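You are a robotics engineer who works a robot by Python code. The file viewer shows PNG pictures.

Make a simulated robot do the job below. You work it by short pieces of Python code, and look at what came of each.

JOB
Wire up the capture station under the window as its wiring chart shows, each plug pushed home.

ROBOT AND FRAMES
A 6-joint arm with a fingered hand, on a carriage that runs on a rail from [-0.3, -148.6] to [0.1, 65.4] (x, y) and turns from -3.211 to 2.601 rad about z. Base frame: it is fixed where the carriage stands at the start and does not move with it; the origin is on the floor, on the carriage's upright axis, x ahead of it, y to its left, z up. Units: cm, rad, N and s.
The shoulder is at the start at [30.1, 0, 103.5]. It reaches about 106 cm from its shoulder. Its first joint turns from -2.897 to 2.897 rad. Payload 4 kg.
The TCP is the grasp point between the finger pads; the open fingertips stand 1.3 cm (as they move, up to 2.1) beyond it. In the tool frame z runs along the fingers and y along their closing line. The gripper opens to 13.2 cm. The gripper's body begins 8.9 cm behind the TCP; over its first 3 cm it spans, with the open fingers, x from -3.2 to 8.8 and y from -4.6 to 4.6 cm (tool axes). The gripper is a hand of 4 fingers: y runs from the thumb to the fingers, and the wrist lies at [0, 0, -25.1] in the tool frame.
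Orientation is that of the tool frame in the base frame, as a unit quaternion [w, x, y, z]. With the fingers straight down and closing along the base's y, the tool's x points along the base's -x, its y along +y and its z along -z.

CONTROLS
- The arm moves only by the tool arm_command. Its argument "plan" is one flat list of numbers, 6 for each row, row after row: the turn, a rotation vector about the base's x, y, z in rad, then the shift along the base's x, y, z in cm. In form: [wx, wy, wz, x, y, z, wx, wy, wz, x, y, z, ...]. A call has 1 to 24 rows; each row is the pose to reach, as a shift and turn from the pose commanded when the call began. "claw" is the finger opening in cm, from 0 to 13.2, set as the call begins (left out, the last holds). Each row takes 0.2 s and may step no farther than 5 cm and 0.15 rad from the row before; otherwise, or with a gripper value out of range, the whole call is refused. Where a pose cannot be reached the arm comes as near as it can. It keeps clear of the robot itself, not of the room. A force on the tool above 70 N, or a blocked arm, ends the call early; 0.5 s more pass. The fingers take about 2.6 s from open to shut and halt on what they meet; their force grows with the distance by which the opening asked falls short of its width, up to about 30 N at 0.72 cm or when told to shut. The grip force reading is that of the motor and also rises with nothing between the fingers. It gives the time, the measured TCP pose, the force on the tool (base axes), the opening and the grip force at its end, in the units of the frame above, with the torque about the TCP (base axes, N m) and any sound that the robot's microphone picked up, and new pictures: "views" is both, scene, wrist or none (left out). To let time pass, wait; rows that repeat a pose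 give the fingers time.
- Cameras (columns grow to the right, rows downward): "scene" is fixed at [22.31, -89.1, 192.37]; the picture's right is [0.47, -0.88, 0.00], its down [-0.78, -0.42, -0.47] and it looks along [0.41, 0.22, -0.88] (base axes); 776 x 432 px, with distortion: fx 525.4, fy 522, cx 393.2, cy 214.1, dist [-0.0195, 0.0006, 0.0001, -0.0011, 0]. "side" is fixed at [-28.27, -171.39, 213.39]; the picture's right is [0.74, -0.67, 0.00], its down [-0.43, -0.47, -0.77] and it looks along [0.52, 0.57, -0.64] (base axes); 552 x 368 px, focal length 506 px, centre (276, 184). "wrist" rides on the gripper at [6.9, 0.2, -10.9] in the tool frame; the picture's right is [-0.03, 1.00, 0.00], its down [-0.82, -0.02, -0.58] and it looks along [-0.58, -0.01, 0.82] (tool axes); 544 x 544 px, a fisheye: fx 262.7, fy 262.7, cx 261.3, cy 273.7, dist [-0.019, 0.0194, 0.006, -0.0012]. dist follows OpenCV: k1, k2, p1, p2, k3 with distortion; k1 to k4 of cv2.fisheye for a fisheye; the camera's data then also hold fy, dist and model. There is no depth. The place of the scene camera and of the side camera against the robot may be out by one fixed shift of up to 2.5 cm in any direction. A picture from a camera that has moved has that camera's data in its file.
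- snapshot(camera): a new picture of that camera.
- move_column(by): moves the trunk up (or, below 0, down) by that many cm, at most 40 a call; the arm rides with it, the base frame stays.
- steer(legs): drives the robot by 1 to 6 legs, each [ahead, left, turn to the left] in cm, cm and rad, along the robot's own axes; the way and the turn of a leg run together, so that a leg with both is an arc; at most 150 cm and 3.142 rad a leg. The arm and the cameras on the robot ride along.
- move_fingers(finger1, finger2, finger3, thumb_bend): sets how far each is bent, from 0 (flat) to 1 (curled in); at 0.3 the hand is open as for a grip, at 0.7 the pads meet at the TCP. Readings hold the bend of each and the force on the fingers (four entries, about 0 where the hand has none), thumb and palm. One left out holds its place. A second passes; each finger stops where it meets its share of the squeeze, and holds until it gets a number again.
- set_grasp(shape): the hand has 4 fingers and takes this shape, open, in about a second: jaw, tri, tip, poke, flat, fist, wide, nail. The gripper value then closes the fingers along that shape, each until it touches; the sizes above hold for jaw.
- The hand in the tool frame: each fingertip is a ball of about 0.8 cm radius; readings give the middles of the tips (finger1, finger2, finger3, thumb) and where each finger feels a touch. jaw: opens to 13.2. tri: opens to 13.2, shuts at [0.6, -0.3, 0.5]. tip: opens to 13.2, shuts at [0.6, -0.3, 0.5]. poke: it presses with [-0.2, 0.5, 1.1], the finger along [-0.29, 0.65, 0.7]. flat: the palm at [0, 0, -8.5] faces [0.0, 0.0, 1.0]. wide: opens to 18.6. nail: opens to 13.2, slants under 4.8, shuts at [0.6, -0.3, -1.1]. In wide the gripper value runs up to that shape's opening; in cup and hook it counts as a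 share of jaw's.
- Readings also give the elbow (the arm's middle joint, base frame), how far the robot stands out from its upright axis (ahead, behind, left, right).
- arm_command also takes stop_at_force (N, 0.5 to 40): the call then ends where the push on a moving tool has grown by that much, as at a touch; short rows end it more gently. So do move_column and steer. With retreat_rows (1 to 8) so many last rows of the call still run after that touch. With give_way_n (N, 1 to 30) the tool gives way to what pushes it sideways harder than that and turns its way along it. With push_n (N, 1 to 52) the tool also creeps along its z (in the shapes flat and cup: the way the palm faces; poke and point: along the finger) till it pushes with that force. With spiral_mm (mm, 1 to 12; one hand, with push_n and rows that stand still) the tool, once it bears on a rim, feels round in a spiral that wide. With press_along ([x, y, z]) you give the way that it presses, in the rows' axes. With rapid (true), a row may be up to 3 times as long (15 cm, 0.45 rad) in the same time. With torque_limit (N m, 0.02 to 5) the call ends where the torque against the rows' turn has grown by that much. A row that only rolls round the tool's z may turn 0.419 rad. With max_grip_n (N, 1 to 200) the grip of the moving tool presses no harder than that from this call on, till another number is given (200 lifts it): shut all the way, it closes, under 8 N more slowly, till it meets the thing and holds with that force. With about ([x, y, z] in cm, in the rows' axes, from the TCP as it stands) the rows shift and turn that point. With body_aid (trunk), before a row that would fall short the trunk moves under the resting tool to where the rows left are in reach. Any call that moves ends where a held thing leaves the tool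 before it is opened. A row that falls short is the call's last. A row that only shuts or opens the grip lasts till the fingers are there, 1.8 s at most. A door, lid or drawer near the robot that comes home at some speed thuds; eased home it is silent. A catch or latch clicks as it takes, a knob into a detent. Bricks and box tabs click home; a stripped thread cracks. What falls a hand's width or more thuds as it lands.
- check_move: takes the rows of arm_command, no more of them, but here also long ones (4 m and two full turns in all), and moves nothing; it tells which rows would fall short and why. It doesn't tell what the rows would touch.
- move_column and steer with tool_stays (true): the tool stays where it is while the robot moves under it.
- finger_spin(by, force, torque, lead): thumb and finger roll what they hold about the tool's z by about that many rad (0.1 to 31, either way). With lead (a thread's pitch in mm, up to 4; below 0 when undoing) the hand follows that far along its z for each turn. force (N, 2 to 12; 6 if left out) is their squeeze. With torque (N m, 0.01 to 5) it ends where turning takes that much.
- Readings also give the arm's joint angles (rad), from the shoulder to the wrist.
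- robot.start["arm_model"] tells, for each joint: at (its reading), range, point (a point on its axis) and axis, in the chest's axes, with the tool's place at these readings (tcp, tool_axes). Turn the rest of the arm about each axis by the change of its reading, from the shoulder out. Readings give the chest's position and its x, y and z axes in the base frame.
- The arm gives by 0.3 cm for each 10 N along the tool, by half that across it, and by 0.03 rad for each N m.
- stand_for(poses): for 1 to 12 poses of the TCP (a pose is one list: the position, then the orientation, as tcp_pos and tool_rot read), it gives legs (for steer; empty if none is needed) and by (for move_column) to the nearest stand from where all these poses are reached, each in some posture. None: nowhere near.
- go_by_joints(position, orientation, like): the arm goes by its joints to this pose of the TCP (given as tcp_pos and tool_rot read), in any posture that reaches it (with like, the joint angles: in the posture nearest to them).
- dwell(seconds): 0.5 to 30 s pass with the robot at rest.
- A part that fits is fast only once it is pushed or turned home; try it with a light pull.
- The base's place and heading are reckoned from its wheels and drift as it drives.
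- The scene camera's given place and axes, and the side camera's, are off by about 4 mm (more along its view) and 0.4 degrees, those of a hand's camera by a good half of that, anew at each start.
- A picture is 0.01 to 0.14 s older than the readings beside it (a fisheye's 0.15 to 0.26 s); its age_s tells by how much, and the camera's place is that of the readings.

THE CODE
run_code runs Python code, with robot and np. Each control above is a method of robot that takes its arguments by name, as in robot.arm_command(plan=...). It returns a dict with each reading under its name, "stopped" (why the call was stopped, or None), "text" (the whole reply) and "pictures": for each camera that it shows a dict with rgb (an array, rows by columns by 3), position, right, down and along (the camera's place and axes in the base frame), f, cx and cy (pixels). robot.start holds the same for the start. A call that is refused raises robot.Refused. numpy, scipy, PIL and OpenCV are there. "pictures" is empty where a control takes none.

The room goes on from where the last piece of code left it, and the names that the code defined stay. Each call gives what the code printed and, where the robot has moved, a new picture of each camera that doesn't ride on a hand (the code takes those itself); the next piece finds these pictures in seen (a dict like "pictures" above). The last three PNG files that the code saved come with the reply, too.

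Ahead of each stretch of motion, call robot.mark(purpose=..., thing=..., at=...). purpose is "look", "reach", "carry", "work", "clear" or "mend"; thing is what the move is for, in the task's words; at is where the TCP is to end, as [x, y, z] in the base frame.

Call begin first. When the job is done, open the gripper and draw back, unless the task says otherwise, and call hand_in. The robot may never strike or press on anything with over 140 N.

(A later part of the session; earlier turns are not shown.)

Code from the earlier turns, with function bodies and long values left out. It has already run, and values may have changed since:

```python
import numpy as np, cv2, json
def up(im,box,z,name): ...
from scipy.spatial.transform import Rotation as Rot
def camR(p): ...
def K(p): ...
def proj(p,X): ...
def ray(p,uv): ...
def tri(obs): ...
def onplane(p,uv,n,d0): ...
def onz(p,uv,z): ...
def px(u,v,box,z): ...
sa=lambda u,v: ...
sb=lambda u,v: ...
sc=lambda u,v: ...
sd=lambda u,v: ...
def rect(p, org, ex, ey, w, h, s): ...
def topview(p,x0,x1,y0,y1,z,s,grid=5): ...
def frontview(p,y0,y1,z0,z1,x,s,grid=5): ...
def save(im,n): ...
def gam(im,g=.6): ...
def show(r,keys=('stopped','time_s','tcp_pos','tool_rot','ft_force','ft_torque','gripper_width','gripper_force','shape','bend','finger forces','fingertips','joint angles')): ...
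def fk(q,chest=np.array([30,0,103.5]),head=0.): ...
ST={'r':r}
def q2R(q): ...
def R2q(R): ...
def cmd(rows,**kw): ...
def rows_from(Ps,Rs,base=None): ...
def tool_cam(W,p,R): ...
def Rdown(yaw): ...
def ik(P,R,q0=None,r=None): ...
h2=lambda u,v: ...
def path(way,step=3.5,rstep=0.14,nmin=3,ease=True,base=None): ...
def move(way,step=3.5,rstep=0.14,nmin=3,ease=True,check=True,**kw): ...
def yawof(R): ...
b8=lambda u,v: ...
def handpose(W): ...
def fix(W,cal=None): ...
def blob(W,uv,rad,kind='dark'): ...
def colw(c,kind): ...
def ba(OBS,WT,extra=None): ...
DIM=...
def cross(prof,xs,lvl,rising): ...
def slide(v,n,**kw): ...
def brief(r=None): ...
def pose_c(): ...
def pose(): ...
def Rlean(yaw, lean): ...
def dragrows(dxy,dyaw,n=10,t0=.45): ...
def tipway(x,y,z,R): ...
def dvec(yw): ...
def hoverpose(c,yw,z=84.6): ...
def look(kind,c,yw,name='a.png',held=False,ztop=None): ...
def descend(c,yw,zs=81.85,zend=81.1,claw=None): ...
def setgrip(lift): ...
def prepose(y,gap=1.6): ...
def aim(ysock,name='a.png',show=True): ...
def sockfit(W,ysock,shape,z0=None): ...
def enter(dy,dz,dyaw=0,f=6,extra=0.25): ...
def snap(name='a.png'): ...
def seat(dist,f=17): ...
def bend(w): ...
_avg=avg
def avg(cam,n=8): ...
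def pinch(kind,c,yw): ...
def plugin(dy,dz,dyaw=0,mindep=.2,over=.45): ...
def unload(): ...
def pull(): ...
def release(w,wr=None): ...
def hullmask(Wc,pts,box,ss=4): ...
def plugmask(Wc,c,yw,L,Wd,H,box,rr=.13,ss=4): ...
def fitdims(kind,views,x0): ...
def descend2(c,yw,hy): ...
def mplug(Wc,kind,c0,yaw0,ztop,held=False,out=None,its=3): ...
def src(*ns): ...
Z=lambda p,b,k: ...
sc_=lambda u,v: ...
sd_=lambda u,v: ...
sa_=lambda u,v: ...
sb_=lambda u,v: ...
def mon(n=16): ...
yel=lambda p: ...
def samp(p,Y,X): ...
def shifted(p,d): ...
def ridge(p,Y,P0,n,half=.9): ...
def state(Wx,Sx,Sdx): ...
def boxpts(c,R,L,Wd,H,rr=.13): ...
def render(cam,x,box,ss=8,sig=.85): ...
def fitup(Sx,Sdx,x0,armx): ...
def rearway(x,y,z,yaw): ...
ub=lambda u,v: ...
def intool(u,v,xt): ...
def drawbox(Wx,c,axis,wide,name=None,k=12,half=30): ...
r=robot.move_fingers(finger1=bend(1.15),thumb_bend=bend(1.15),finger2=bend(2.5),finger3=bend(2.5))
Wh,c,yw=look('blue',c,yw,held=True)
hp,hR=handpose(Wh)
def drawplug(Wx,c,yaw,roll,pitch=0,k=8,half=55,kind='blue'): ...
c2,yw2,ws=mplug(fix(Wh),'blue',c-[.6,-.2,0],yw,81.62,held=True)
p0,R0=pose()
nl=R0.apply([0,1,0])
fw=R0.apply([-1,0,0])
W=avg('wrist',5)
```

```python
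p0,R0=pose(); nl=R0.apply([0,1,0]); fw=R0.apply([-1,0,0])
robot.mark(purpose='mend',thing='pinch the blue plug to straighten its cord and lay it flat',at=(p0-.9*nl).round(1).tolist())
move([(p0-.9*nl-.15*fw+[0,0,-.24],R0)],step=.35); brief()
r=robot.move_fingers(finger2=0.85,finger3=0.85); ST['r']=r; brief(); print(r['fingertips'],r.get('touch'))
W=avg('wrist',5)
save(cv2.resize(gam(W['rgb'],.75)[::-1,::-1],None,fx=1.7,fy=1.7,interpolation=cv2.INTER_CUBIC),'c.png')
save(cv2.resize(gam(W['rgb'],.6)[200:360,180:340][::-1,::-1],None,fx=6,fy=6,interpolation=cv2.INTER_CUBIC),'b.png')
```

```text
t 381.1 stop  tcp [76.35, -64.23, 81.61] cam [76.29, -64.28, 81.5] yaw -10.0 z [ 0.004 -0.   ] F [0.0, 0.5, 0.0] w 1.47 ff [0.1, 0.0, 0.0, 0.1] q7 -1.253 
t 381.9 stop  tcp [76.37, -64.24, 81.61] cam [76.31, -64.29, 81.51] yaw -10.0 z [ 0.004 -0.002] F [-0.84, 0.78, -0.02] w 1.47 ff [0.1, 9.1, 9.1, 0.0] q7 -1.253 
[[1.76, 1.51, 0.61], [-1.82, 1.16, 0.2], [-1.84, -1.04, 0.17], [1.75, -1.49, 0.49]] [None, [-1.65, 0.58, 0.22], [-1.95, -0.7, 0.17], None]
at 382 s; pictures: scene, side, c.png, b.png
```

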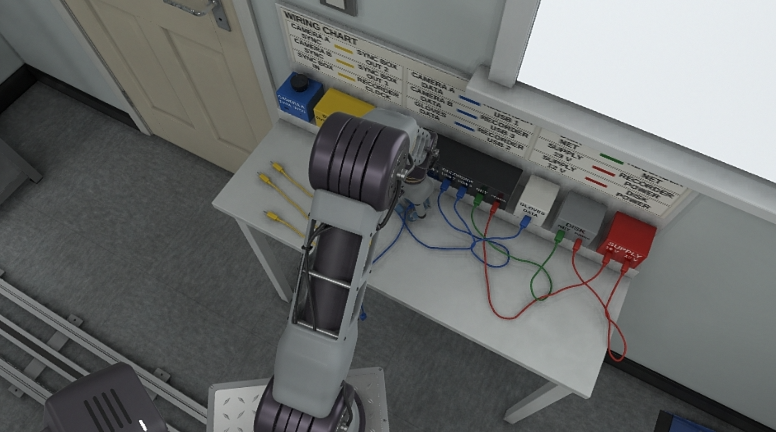

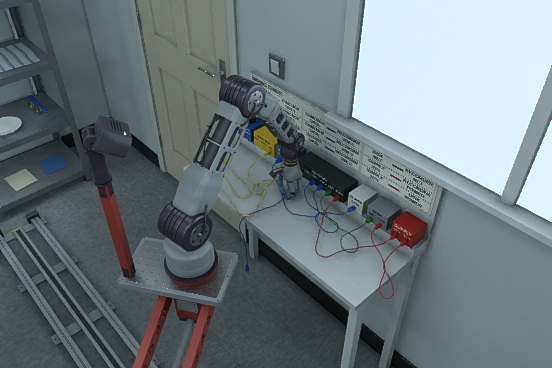

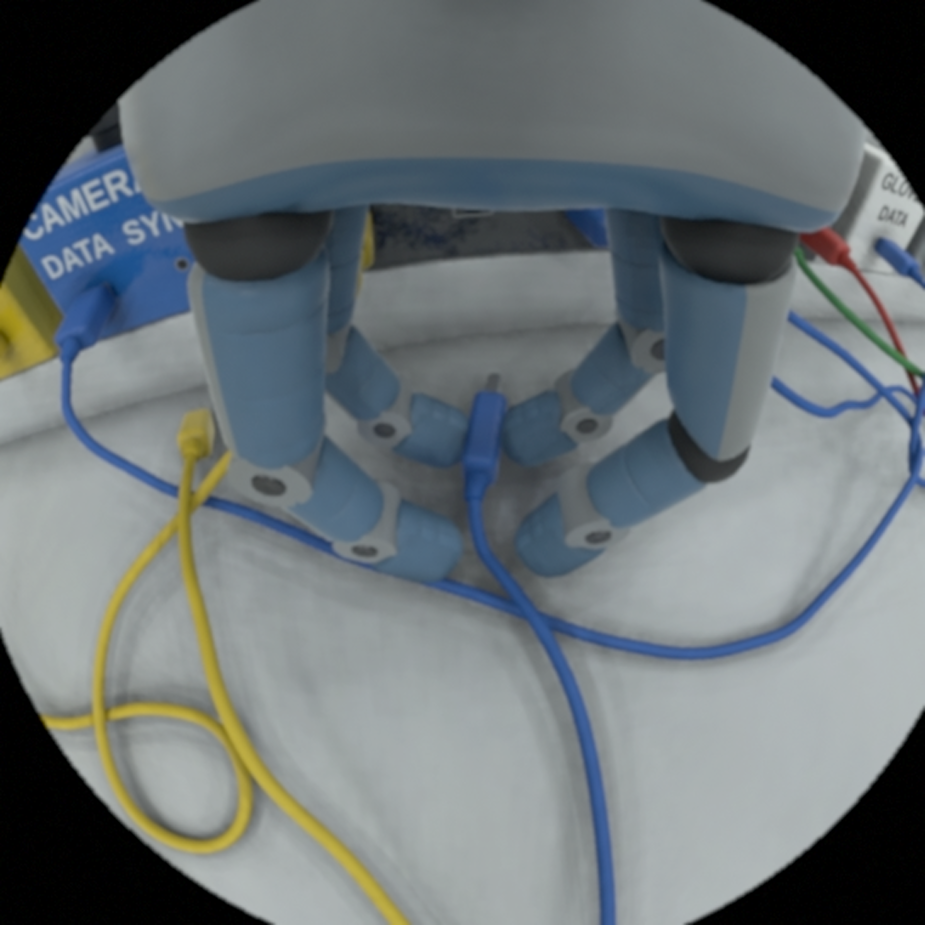

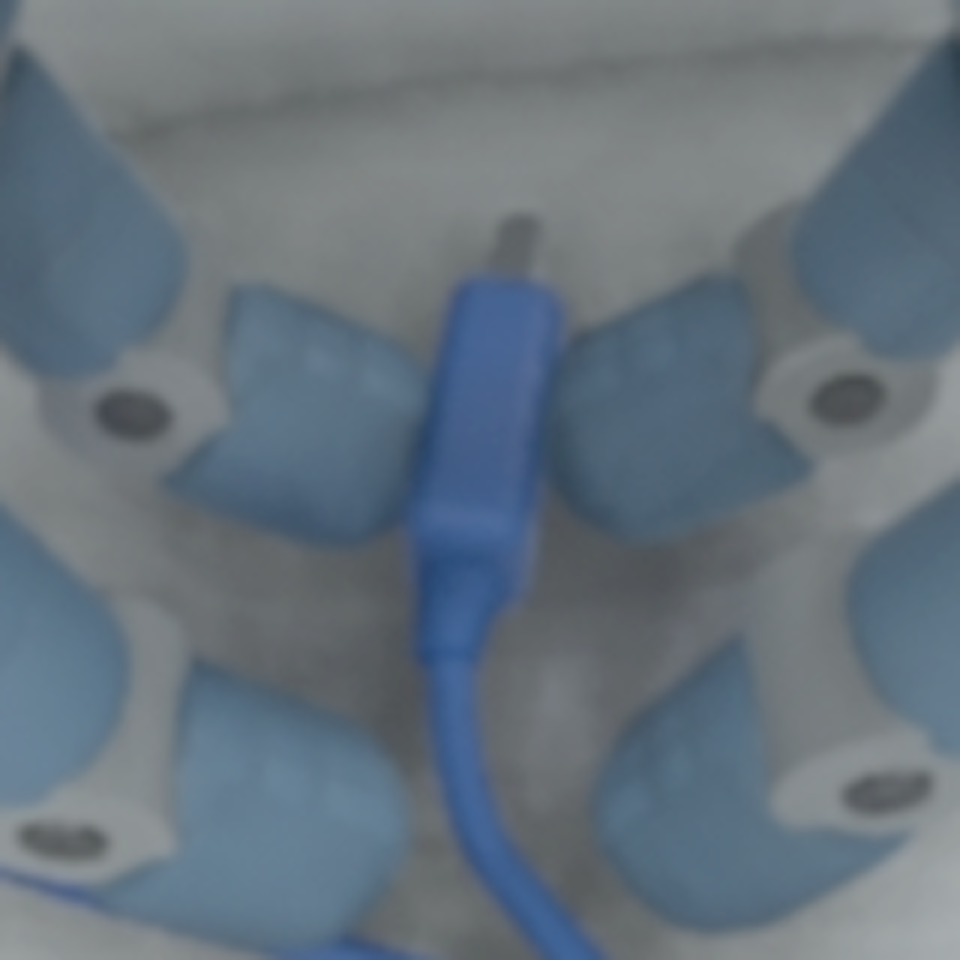

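```python
def Rrl(yaw,lean,roll): return Rot.from_rotvec([0,0,np.radians(yaw)])*Rot.from_rotvec([0,-np.radians(lean),0])*Rot.from_rotvec([-np.radians(roll),0,0])*Rdown(0)
def pw(x,y,z,R): return (np.array([x,y,z])-R.apply([-1.8,0,.2]),R)
way=[pw(78.3,-65.3,82.3,Rrl(5,-3,18)),pw(79.0,-66.2,82.7,Rrl(48,-6,38))]
robot.mark(purpose='mend',thing='straighten the blue cord and lay the plug flat',at=way[-1][0].round(1).tolist())
move(way,step=.6,rstep=.11); brief()
W=avg('wrist',5)
save(cv2.resize(gam(W['rgb'],.75)[::-1,::-1],None,fx=1.7,fy=1.7,interpolation=cv2.INTER_CUBIC),'c.png')
```

```text
t 384.9 stop  tcp [77.74, -67.32, 83.06] cam [77.74, -67.34, 82.95] yaw 47.9 z [ 0.404 -0.474] F [-1.3, -0.2, -0.4] w 1.47 ff [0.1, 9.5, 9.3, 0.0] q7 -0.826
at 386 s; pictures: scene, side, c.png
```

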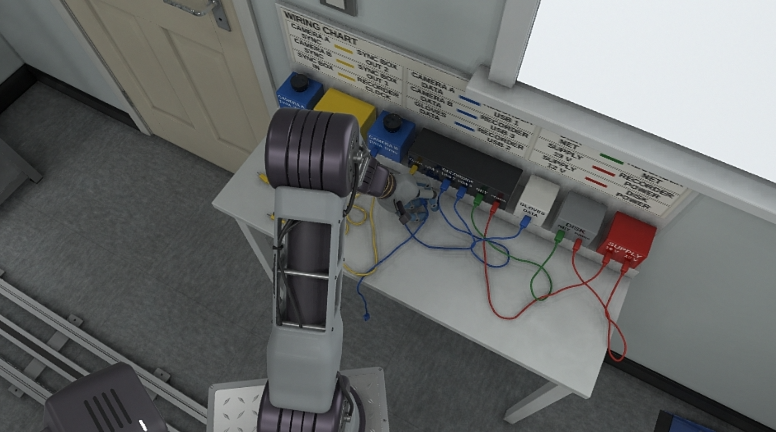

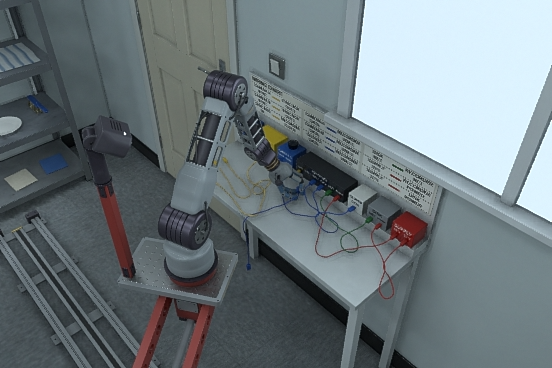

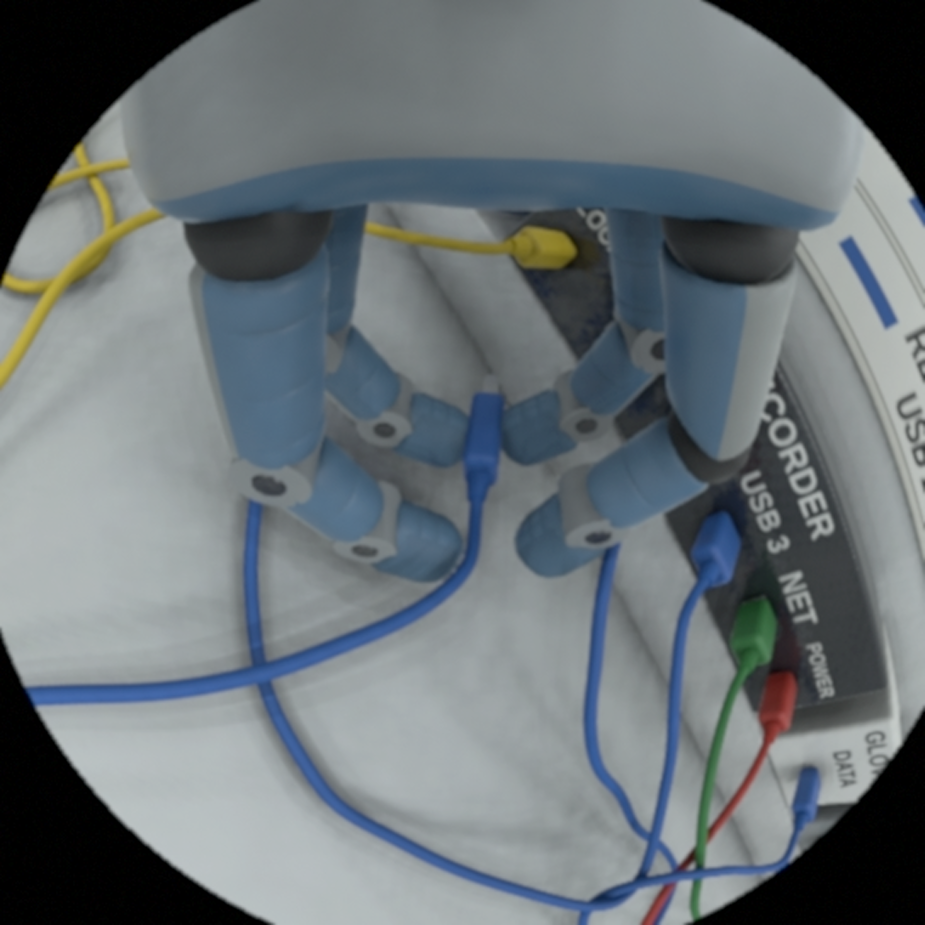

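```python
way=[pw(78.7,-66.3,82.4,Rrl(20,-7,41)),pw(78.1,-66.3,81.98,Rrl(0,-7,43))]
move(way,step=.5,rstep=.12,stop_at_force=4); brief(); print(ST['r'].get('touch'))
W=avg('wrist',4)
save(cv2.resize(gam(W['rgb'],.75)[::-1,::-1],None,fx=1.7,fy=1.7,interpolation=cv2.INTER_CUBIC),'b.png')
```

```text
t 390.6 stop  tcp [76.26, -66.2, 82.56] cam [76.26, -66.27, 82.43] yaw -0.1 z [-0.09  -0.684] F [-1.1, 0.4, 0.3] w 1.47 ff [0.0, 9.4, 9.3, 0.0] q7 -0.744 
[None, [-1.86, 0.46, 0.23], [-1.92, -0.69, 0.18], None]
at 391 s; pictures: scene, side, b.png
```

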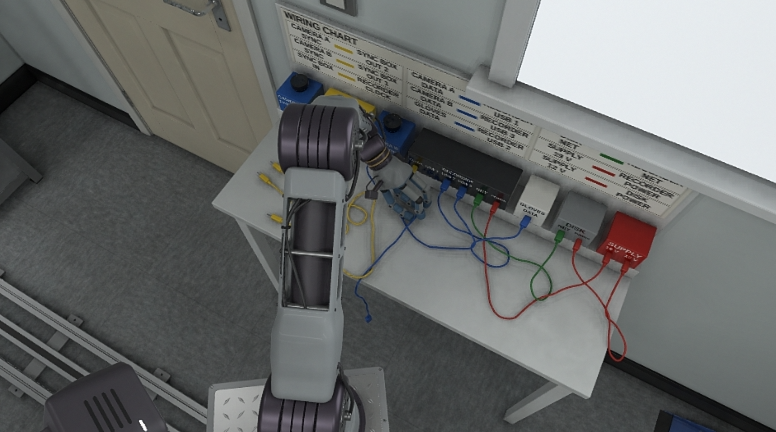

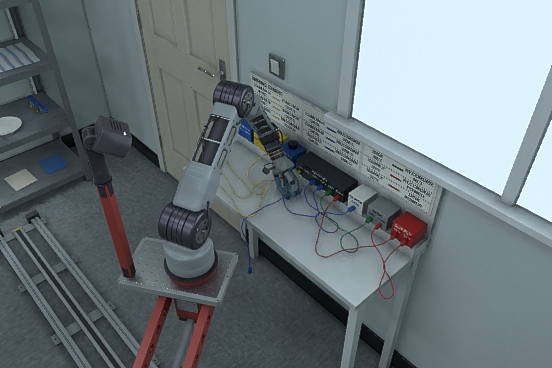

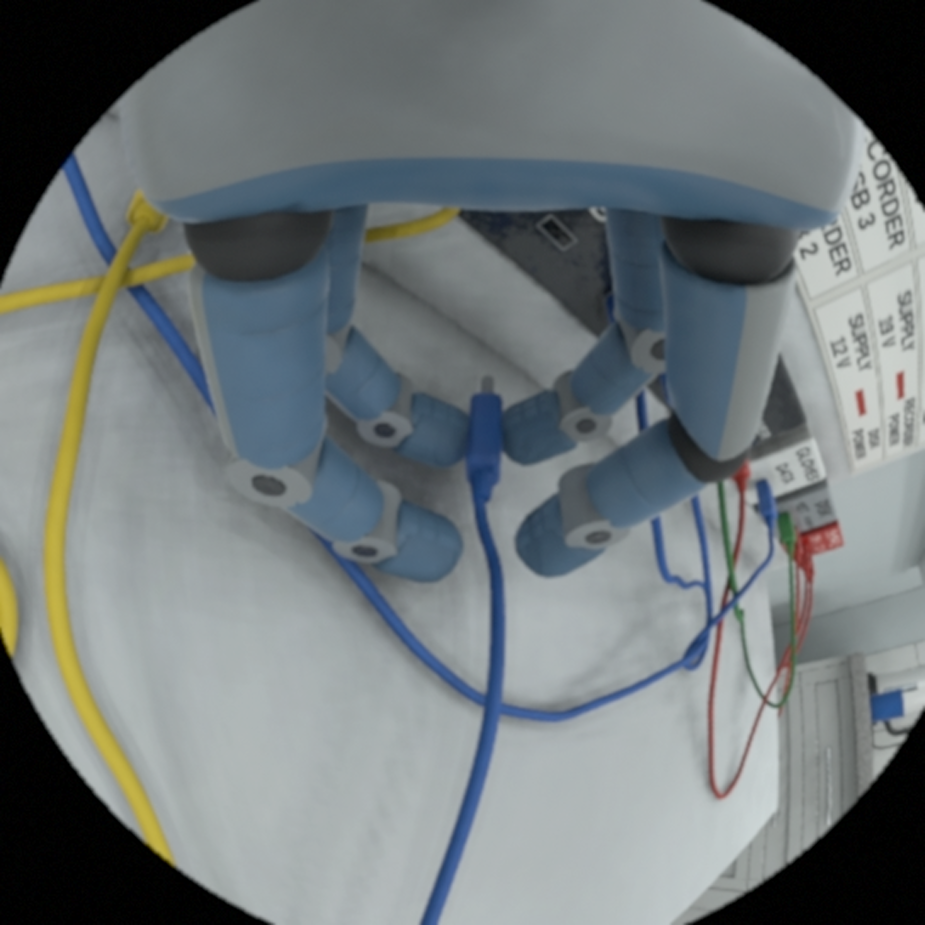

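```python
r=robot.move_fingers(finger3=bend(3.4)); ST['r']=r; brief(); print(r['fingertips'])
W=avg('wrist',3); save(cv2.resize(gam(W['rgb'],.6)[200:360,180:340][::-1,::-1],None,fx=6,fy=6,interpolation=cv2.INTER_CUBIC),'b.png')
```

```text
t 391.7 stop  tcp [76.29, -66.22, 82.57] cam [76.29, -66.29, 82.44] yaw 0.1 z [-0.09  -0.684] F [-0.28, 0.23, -0.2] w 1.47 ff [0.1, 0.0, 0.1, 0.0] q7 -0.745 
[[1.76, 1.51, 0.61], [-1.82, 1.16, 0.2], [-1.83, -2.57, 0.39], [1.75, -1.49, 0.49]]
at 392 s; pictures: scene, side, b.png
```

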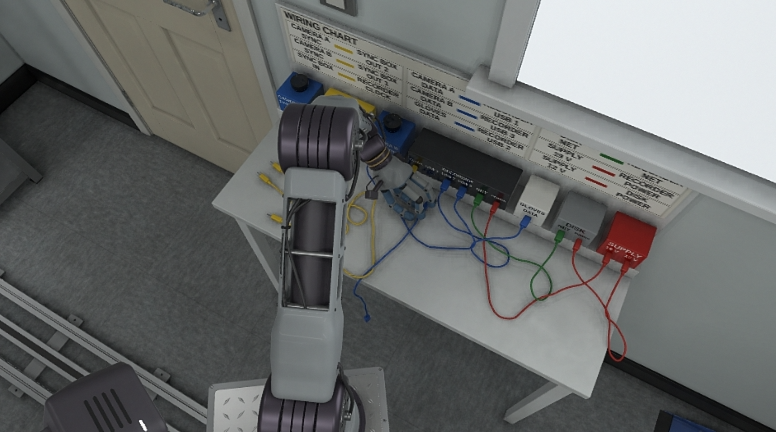

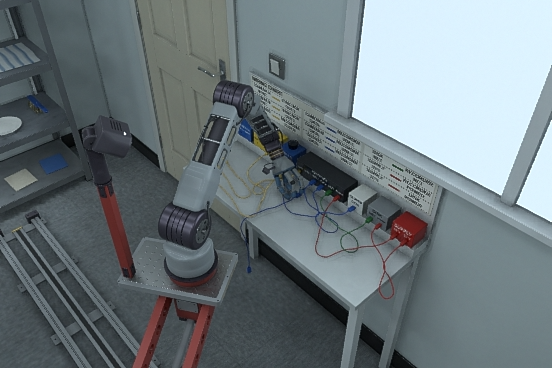

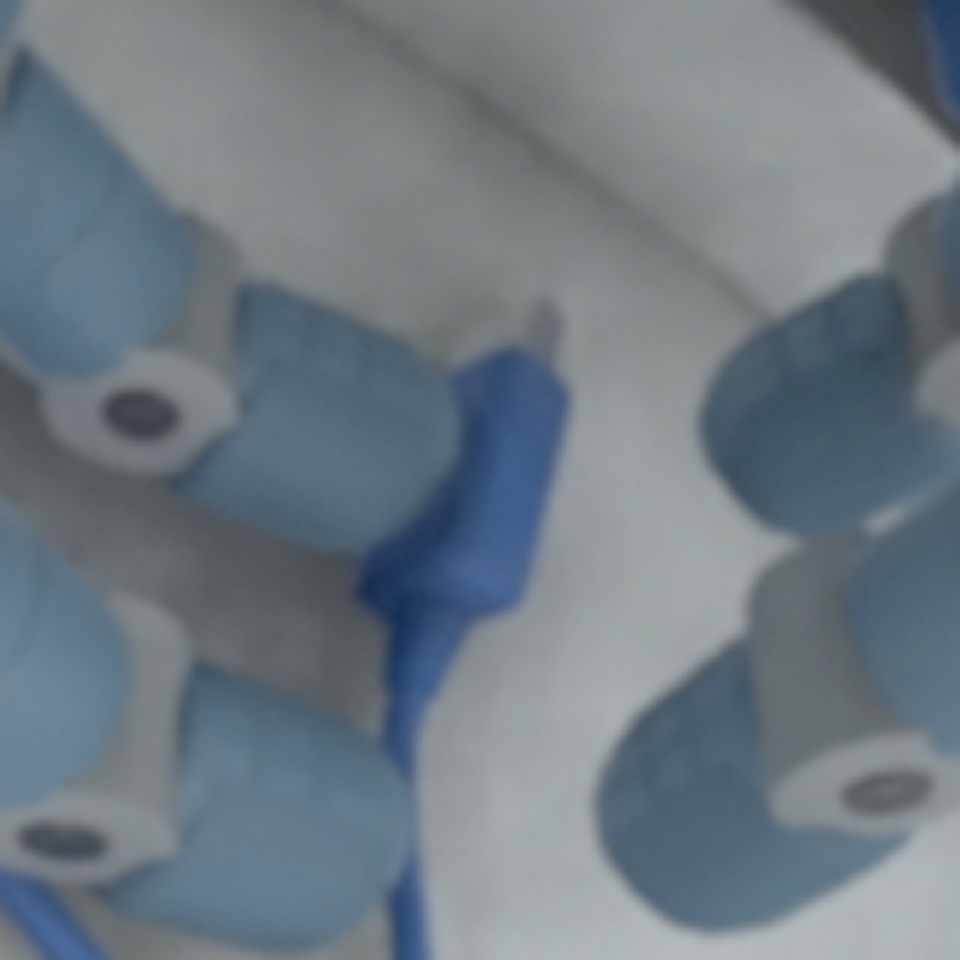

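```python
Rv=Rdown(np.radians(-8))
P=np.array([77.6,-66.75,83.3])-Rv.apply([-1.8,-1.45,.45])
robot.mark(purpose='mend',thing='roll the blue plug flat under a fingertip',at=P.round(1).tolist())
move([pw(78.05,-65.9,82.7,Rrl(-1,-5,34)),pw(77.9,-65.5,83.5,Rrl(-5,-2,14)),(P,Rv)],step=.7,rstep=.13,claw=1.3); brief(); print(ST['r']['fingertips'])
Wh=avg('wrist',6); hp,hR=handpose(Wh)
c2,yw2,ws=mplug(fix(Wh),'blue',[77.6,-66.7],np.radians(-15),81.62); print(c2,np.degrees(yw2),ws, hR.inv().apply(c2-hp))
save(np.hstack([drawplug(Wh,[c2[0],c2[1],80.81],yw2,np.radians(90)),cv2.resize(gam(Wh['rgb'],.75)[::-1,::-1],(880,880),interpolation=cv2.INTER_CUBIC)]),'a.png')
```

```text
t 393.7 stop  tcp [76.06, -65.06, 83.73] cam [76.12, -65.03, 83.55] yaw -8.6 z [-0.002  0.002] F [-0.2, -0.5, 0.5] w 1.32 ff [0.0, 0.0, 0.0, 0.0] q7 -1.3 
[[1.85, 1.41, 0.45], [-1.75, 1.38, 0.45], [-1.8, -1.48, 0.52], [1.76, -1.4, 0.5]]
[ 76.15027195 -66.76427834  81.62      ] -5.594741336141919 (np.float64(1.1), np.float64(1.54)) [-0.3120056  -1.69715385  2.01378084]
at 394 s; pictures: scene, side, a.png
```

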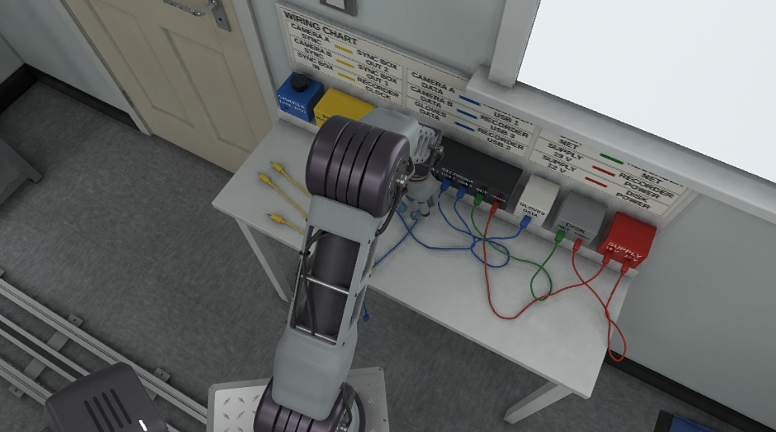

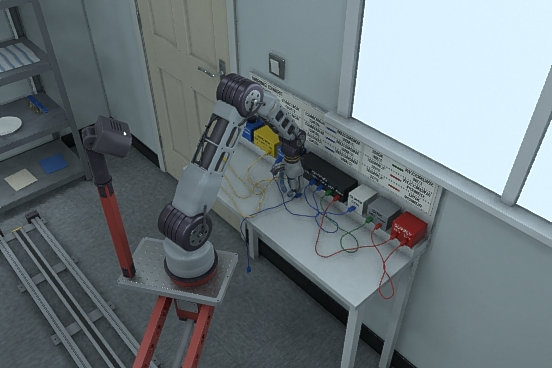

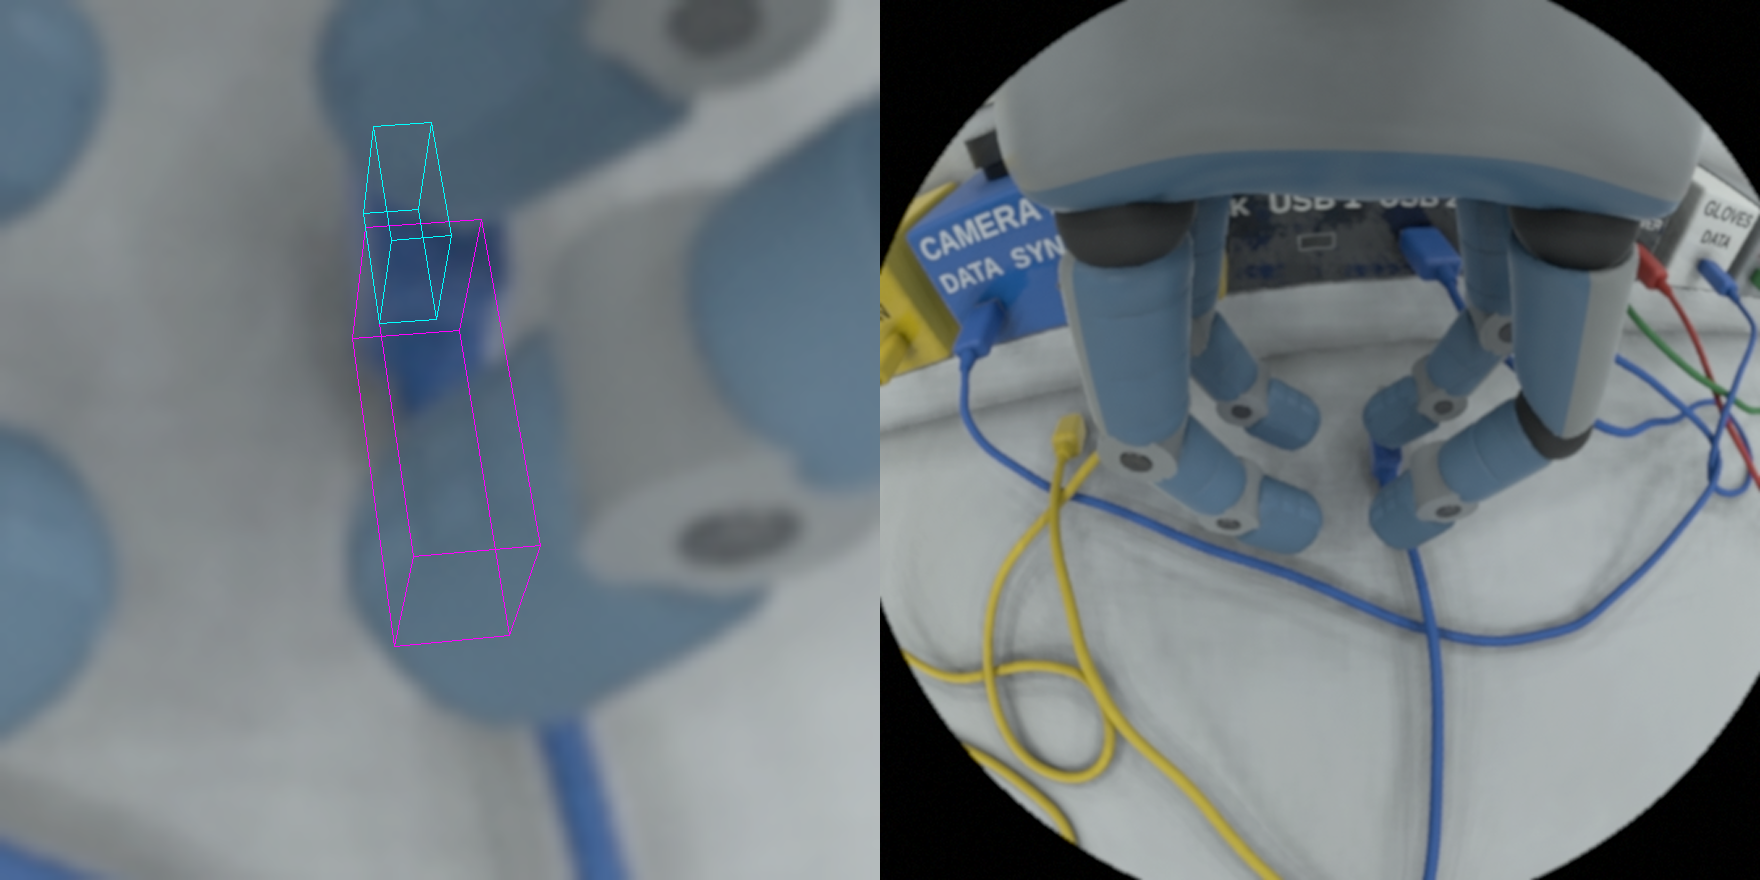

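```python
ims=[]
for cc,yy in (([78.35,-67.15,80.81],-12),([78.2,-67.0,80.81],-6)):
    ims.append(np.hstack([drawplug(W,cc,np.radians(yy),np.radians(90),k=7,half=45),drawplug(Wh,cc,np.radians(yy),np.radians(90),k=7,half=45)]))
save(np.vstack(ims),'a.png')
print(hp+hR.apply(ST['r']['fingertips']))
```

```text
[[ 74.46686473 -63.3804402   83.19793008]
 [ 78.02379463 -63.93643335  83.19331487]
 [ 77.6550693  -66.77272392  83.11270826]
 [ 74.14503368 -66.17319293  83.13745761]]
at 394 s; pictures: a.png
```

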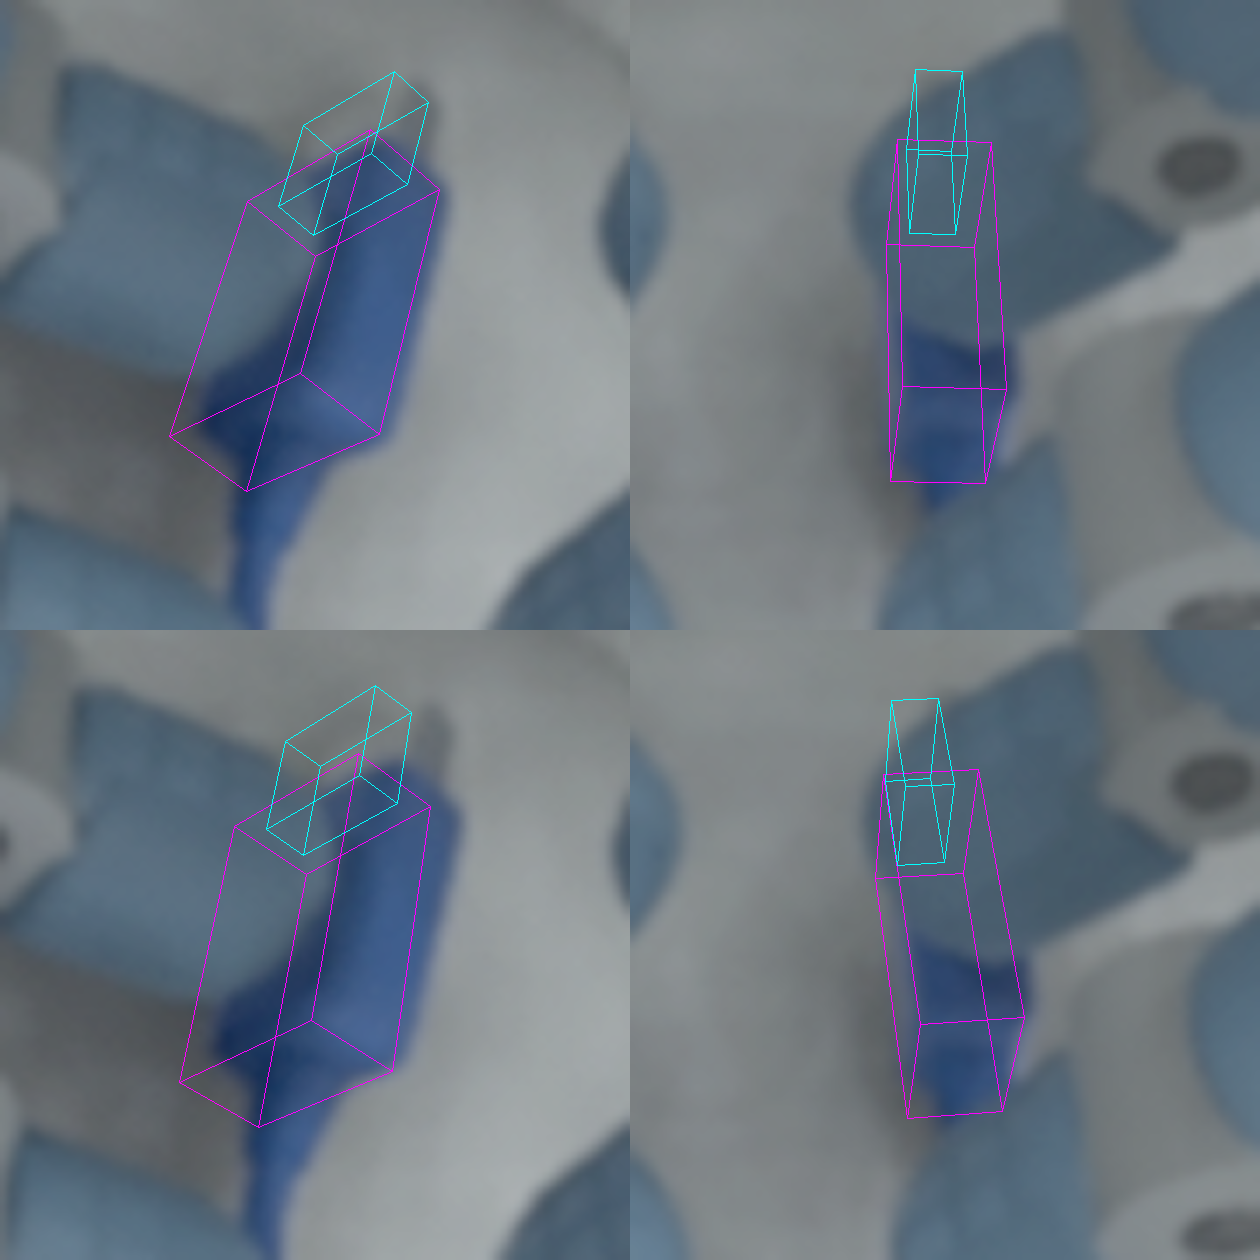

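```python
p0,R0=pose(); f3=p0+R0.apply([-1.8,-1.45,.48]); d=np.array([78.2,-67.38,0])-[f3[0],f3[1],0]
rows=[np.r_[0,0,0,d*.5+[0,0,-.15]],np.r_[0,0,0,d+[0,0,-.35]]]+[np.r_[0,0,0,d+[0,0,-.35-.08*(i+1)]] for i in range(9)]
r=cmd(rows,stop_at_force=1.8); brief(); print(r.get('touch'),'tip z %.2f'%(pose()[0]+R0.apply([-1.8,-1.45,.48]))[2])
if r['stopped']:
    nl=np.array([np.sin(np.radians(12)),np.cos(np.radians(12)),0])
    prof=[(0,-.07),(.2,-.03),(.45,.0),(.75,.02),(1.05,-.02),(1.35,-.1),(1.6,-.2),(1.85,-.34),(2.05,-.5)]
    r=cmd([np.r_[0,0,0,a*nl+[0,0,b]] for a,b in prof],stop_at_force=12); brief(); print(r.get('touch'))
W=avg('wrist',4); save(cv2.resize(gam(W['rgb'],.6)[200:360,180:340][::-1,::-1],None,fx=6,fy=6,interpolation=cv2.INTER_CUBIC),'b.png')
```

```text
t 395.6 stop stopped in row 7: the force on the tool changed by as much a tcp [76.58, -65.67, 83.29] cam [76.71, -65.62, 82.97] yaw -8.6 z [-0.004  0.004] F [-0.5, 0.1, 0.3] w 1.26 ff [0.0, 0.1, 0.2, 0.0] q7 -1.312 
[None, None, [-2.06, -1.31, 1.38], None] tip z 82.64
t 397.9 stop  tcp [77.05, -63.59, 82.59] cam [77.21, -63.62, 82.66] yaw -8.6 z [0.    0.004] F [-2.0, -2.2, 1.1] w 1.37 ff [0.1, 0.0, 0.1, 0.1] q7 -1.279 
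None
at 398 s; pictures: scene, side, b.png
```

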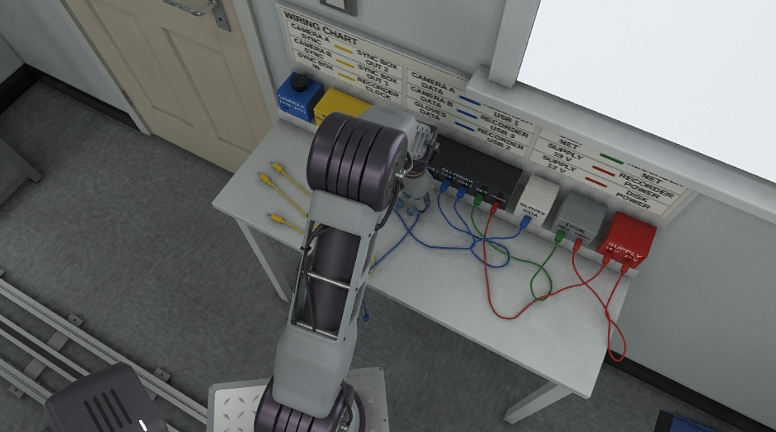

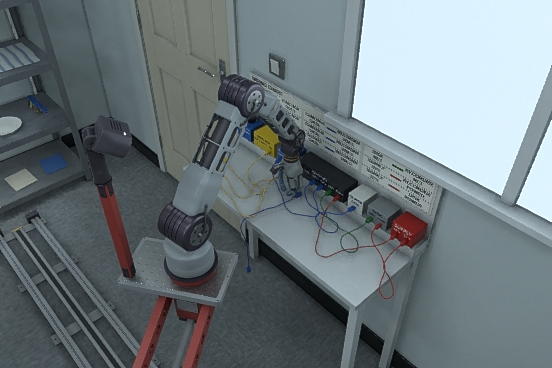

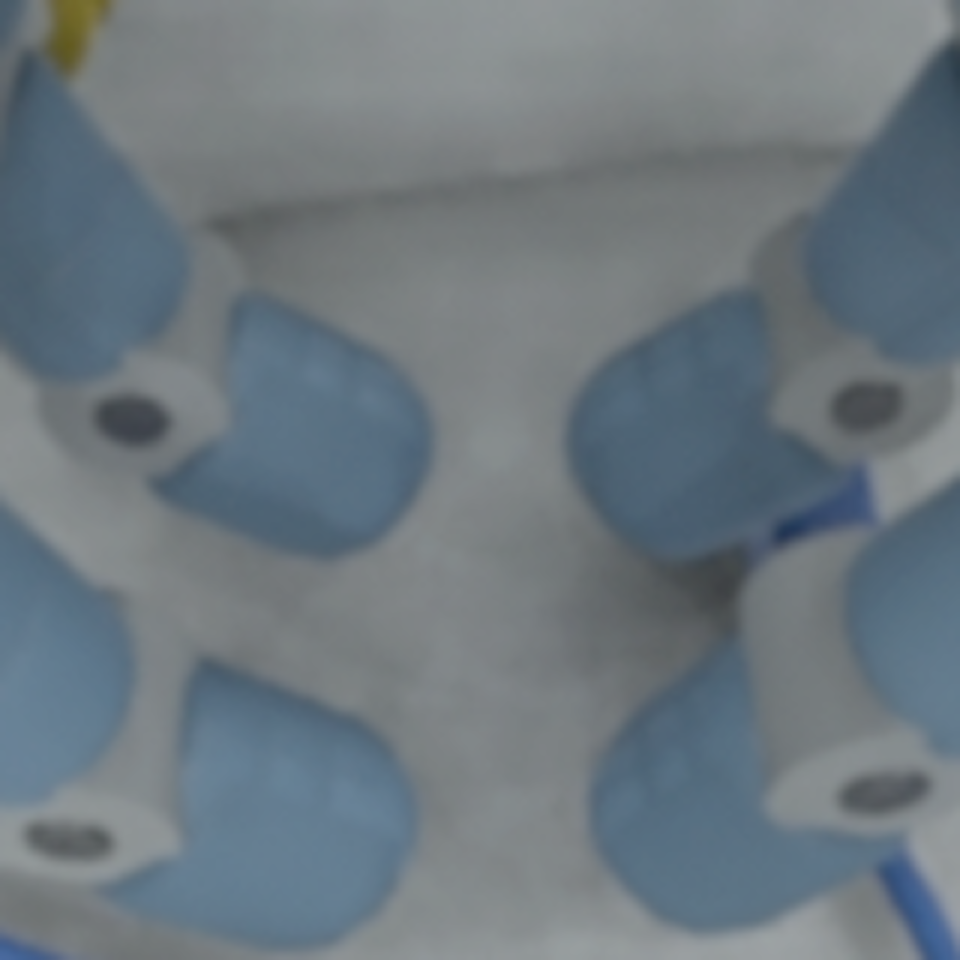

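```python
S=_avg('scene',24); Sd=_avg('side',30); W=avg('wrist',8)
save(np.hstack([Z(S,(395,190,445,240),16),Z(Sd,(270,170,320,220),16)]),'a.png')
save(np.hstack([drawplug(W,[78.35,-67.2,80.81],np.radians(-12),np.radians(90),k=7,half=55),drawplug(W,[78.4,-66.9,80.44],np.radians(-12),0,k=7,half=55)]),'b.png')
save(cv2.resize(gam(W['rgb'],.75)[::-1,::-1],None,fx=1.7,fy=1.7,interpolation=cv2.INTER_CUBIC),'c.png')
```

```text
at 398 s; pictures: a.png, b.png, c.png
```

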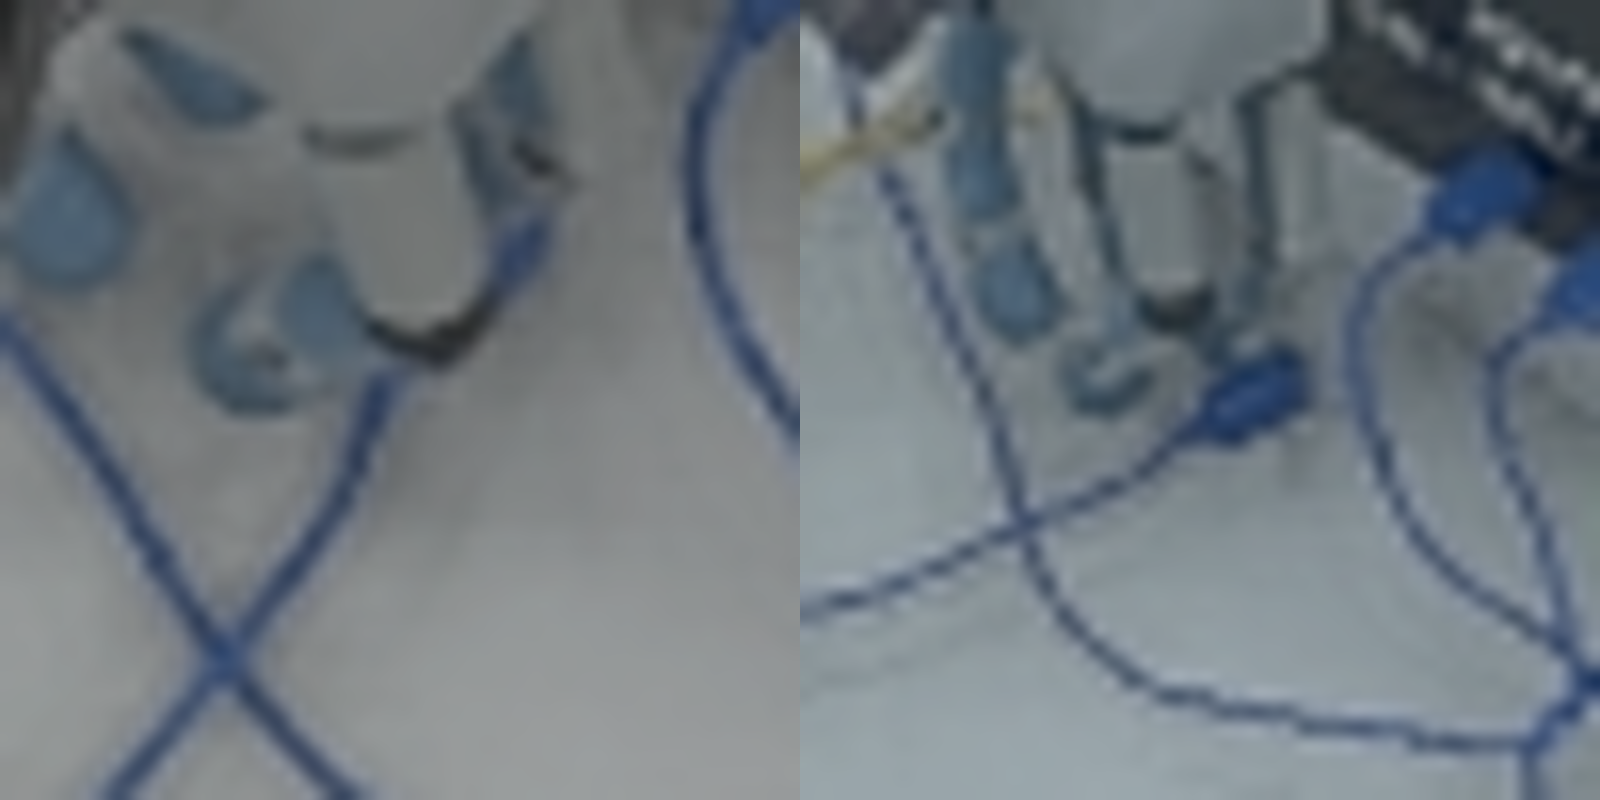

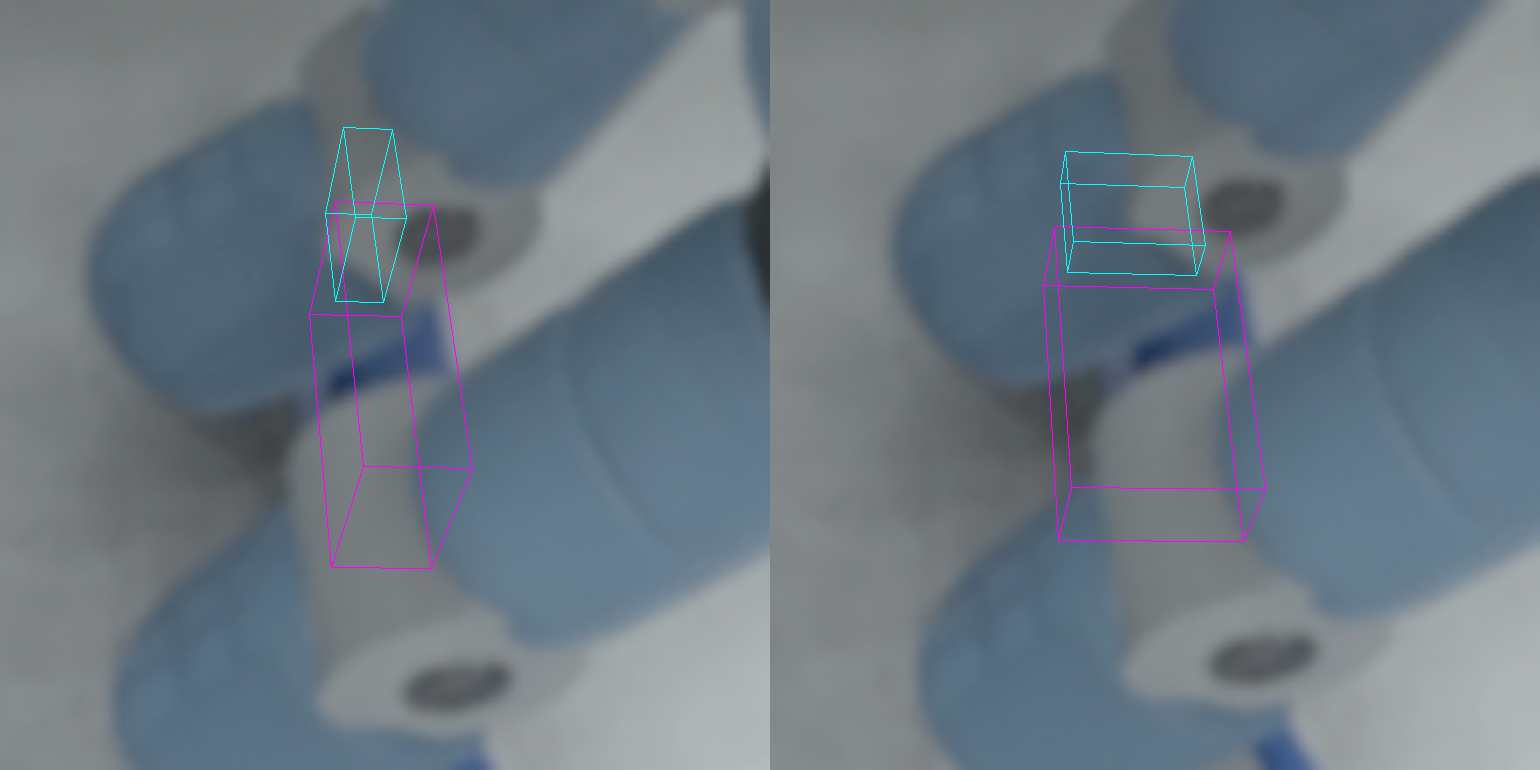

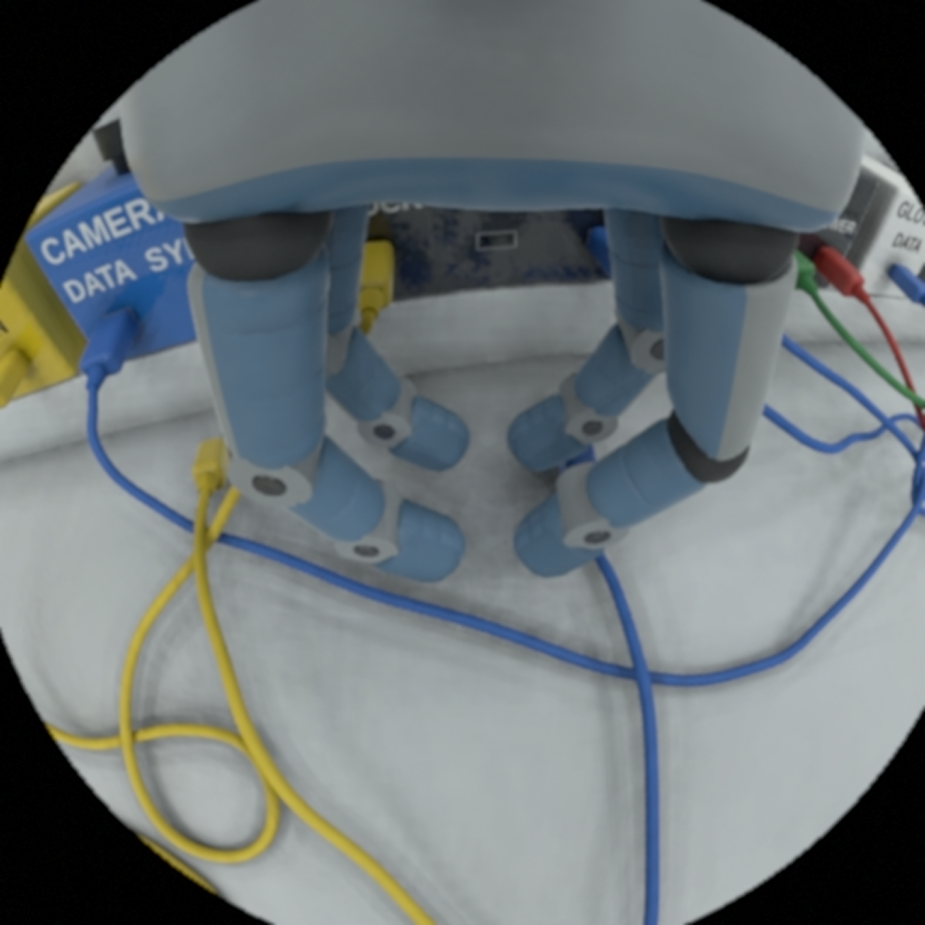

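```python
Rv=Rdown(np.radians(-11)); p0,R0=pose()
def fw_(x,y,z): return (np.array([x,y,z])-Rv.apply([-1.8,0,.5]),Rv)   # middle between the front tips
robot.mark(purpose='mend',thing='tip the blue plug flat',at=fw_(78.3,-65.4,81.5)[0].round(1).tolist())
move([fw_(78.3,-64.6,83.0),fw_(78.1,-66.6,83.0),fw_(78.05,-66.75,81.5)],step=.7,claw=2.45); brief()
Wh=avg('wrist',4); hp,hR=handpose(Wh)
c2,yw2,ws=mplug(fix(Wh),'blue',[78.35,-67.1],np.radians(-12),81.62,held=True); print(c2,np.degrees(yw2),ws, hR.inv().apply(c2-hp))
save(np.hstack([drawplug(Wh,[c2[0],c2[1],80.81],yw2,np.radians(90)),cv2.resize(gam(Wh['rgb'],.75)[::-1,::-1],(880,880),interpolation=cv2.INTER_CUBIC)]),'a.png')
```

```text
t 399.7 stop  tcp [76.26, -66.36, 82.04] cam [76.2, -66.51, 82.04] yaw -11.0 z [-0.002 -0.004] F [-0.5, 0.6, 0.0] w 2.45 ff [0.0, 0.1, 0.1, 0.0] q7 -1.274 
[ 78.25170522 -67.07143671  81.62      ] -10.125760813501687 (np.float64(1.01), np.float64(1.05)) [-2.1052425  -0.23775422  0.41480545]
at 400 s; pictures: scene, side, a.png
```

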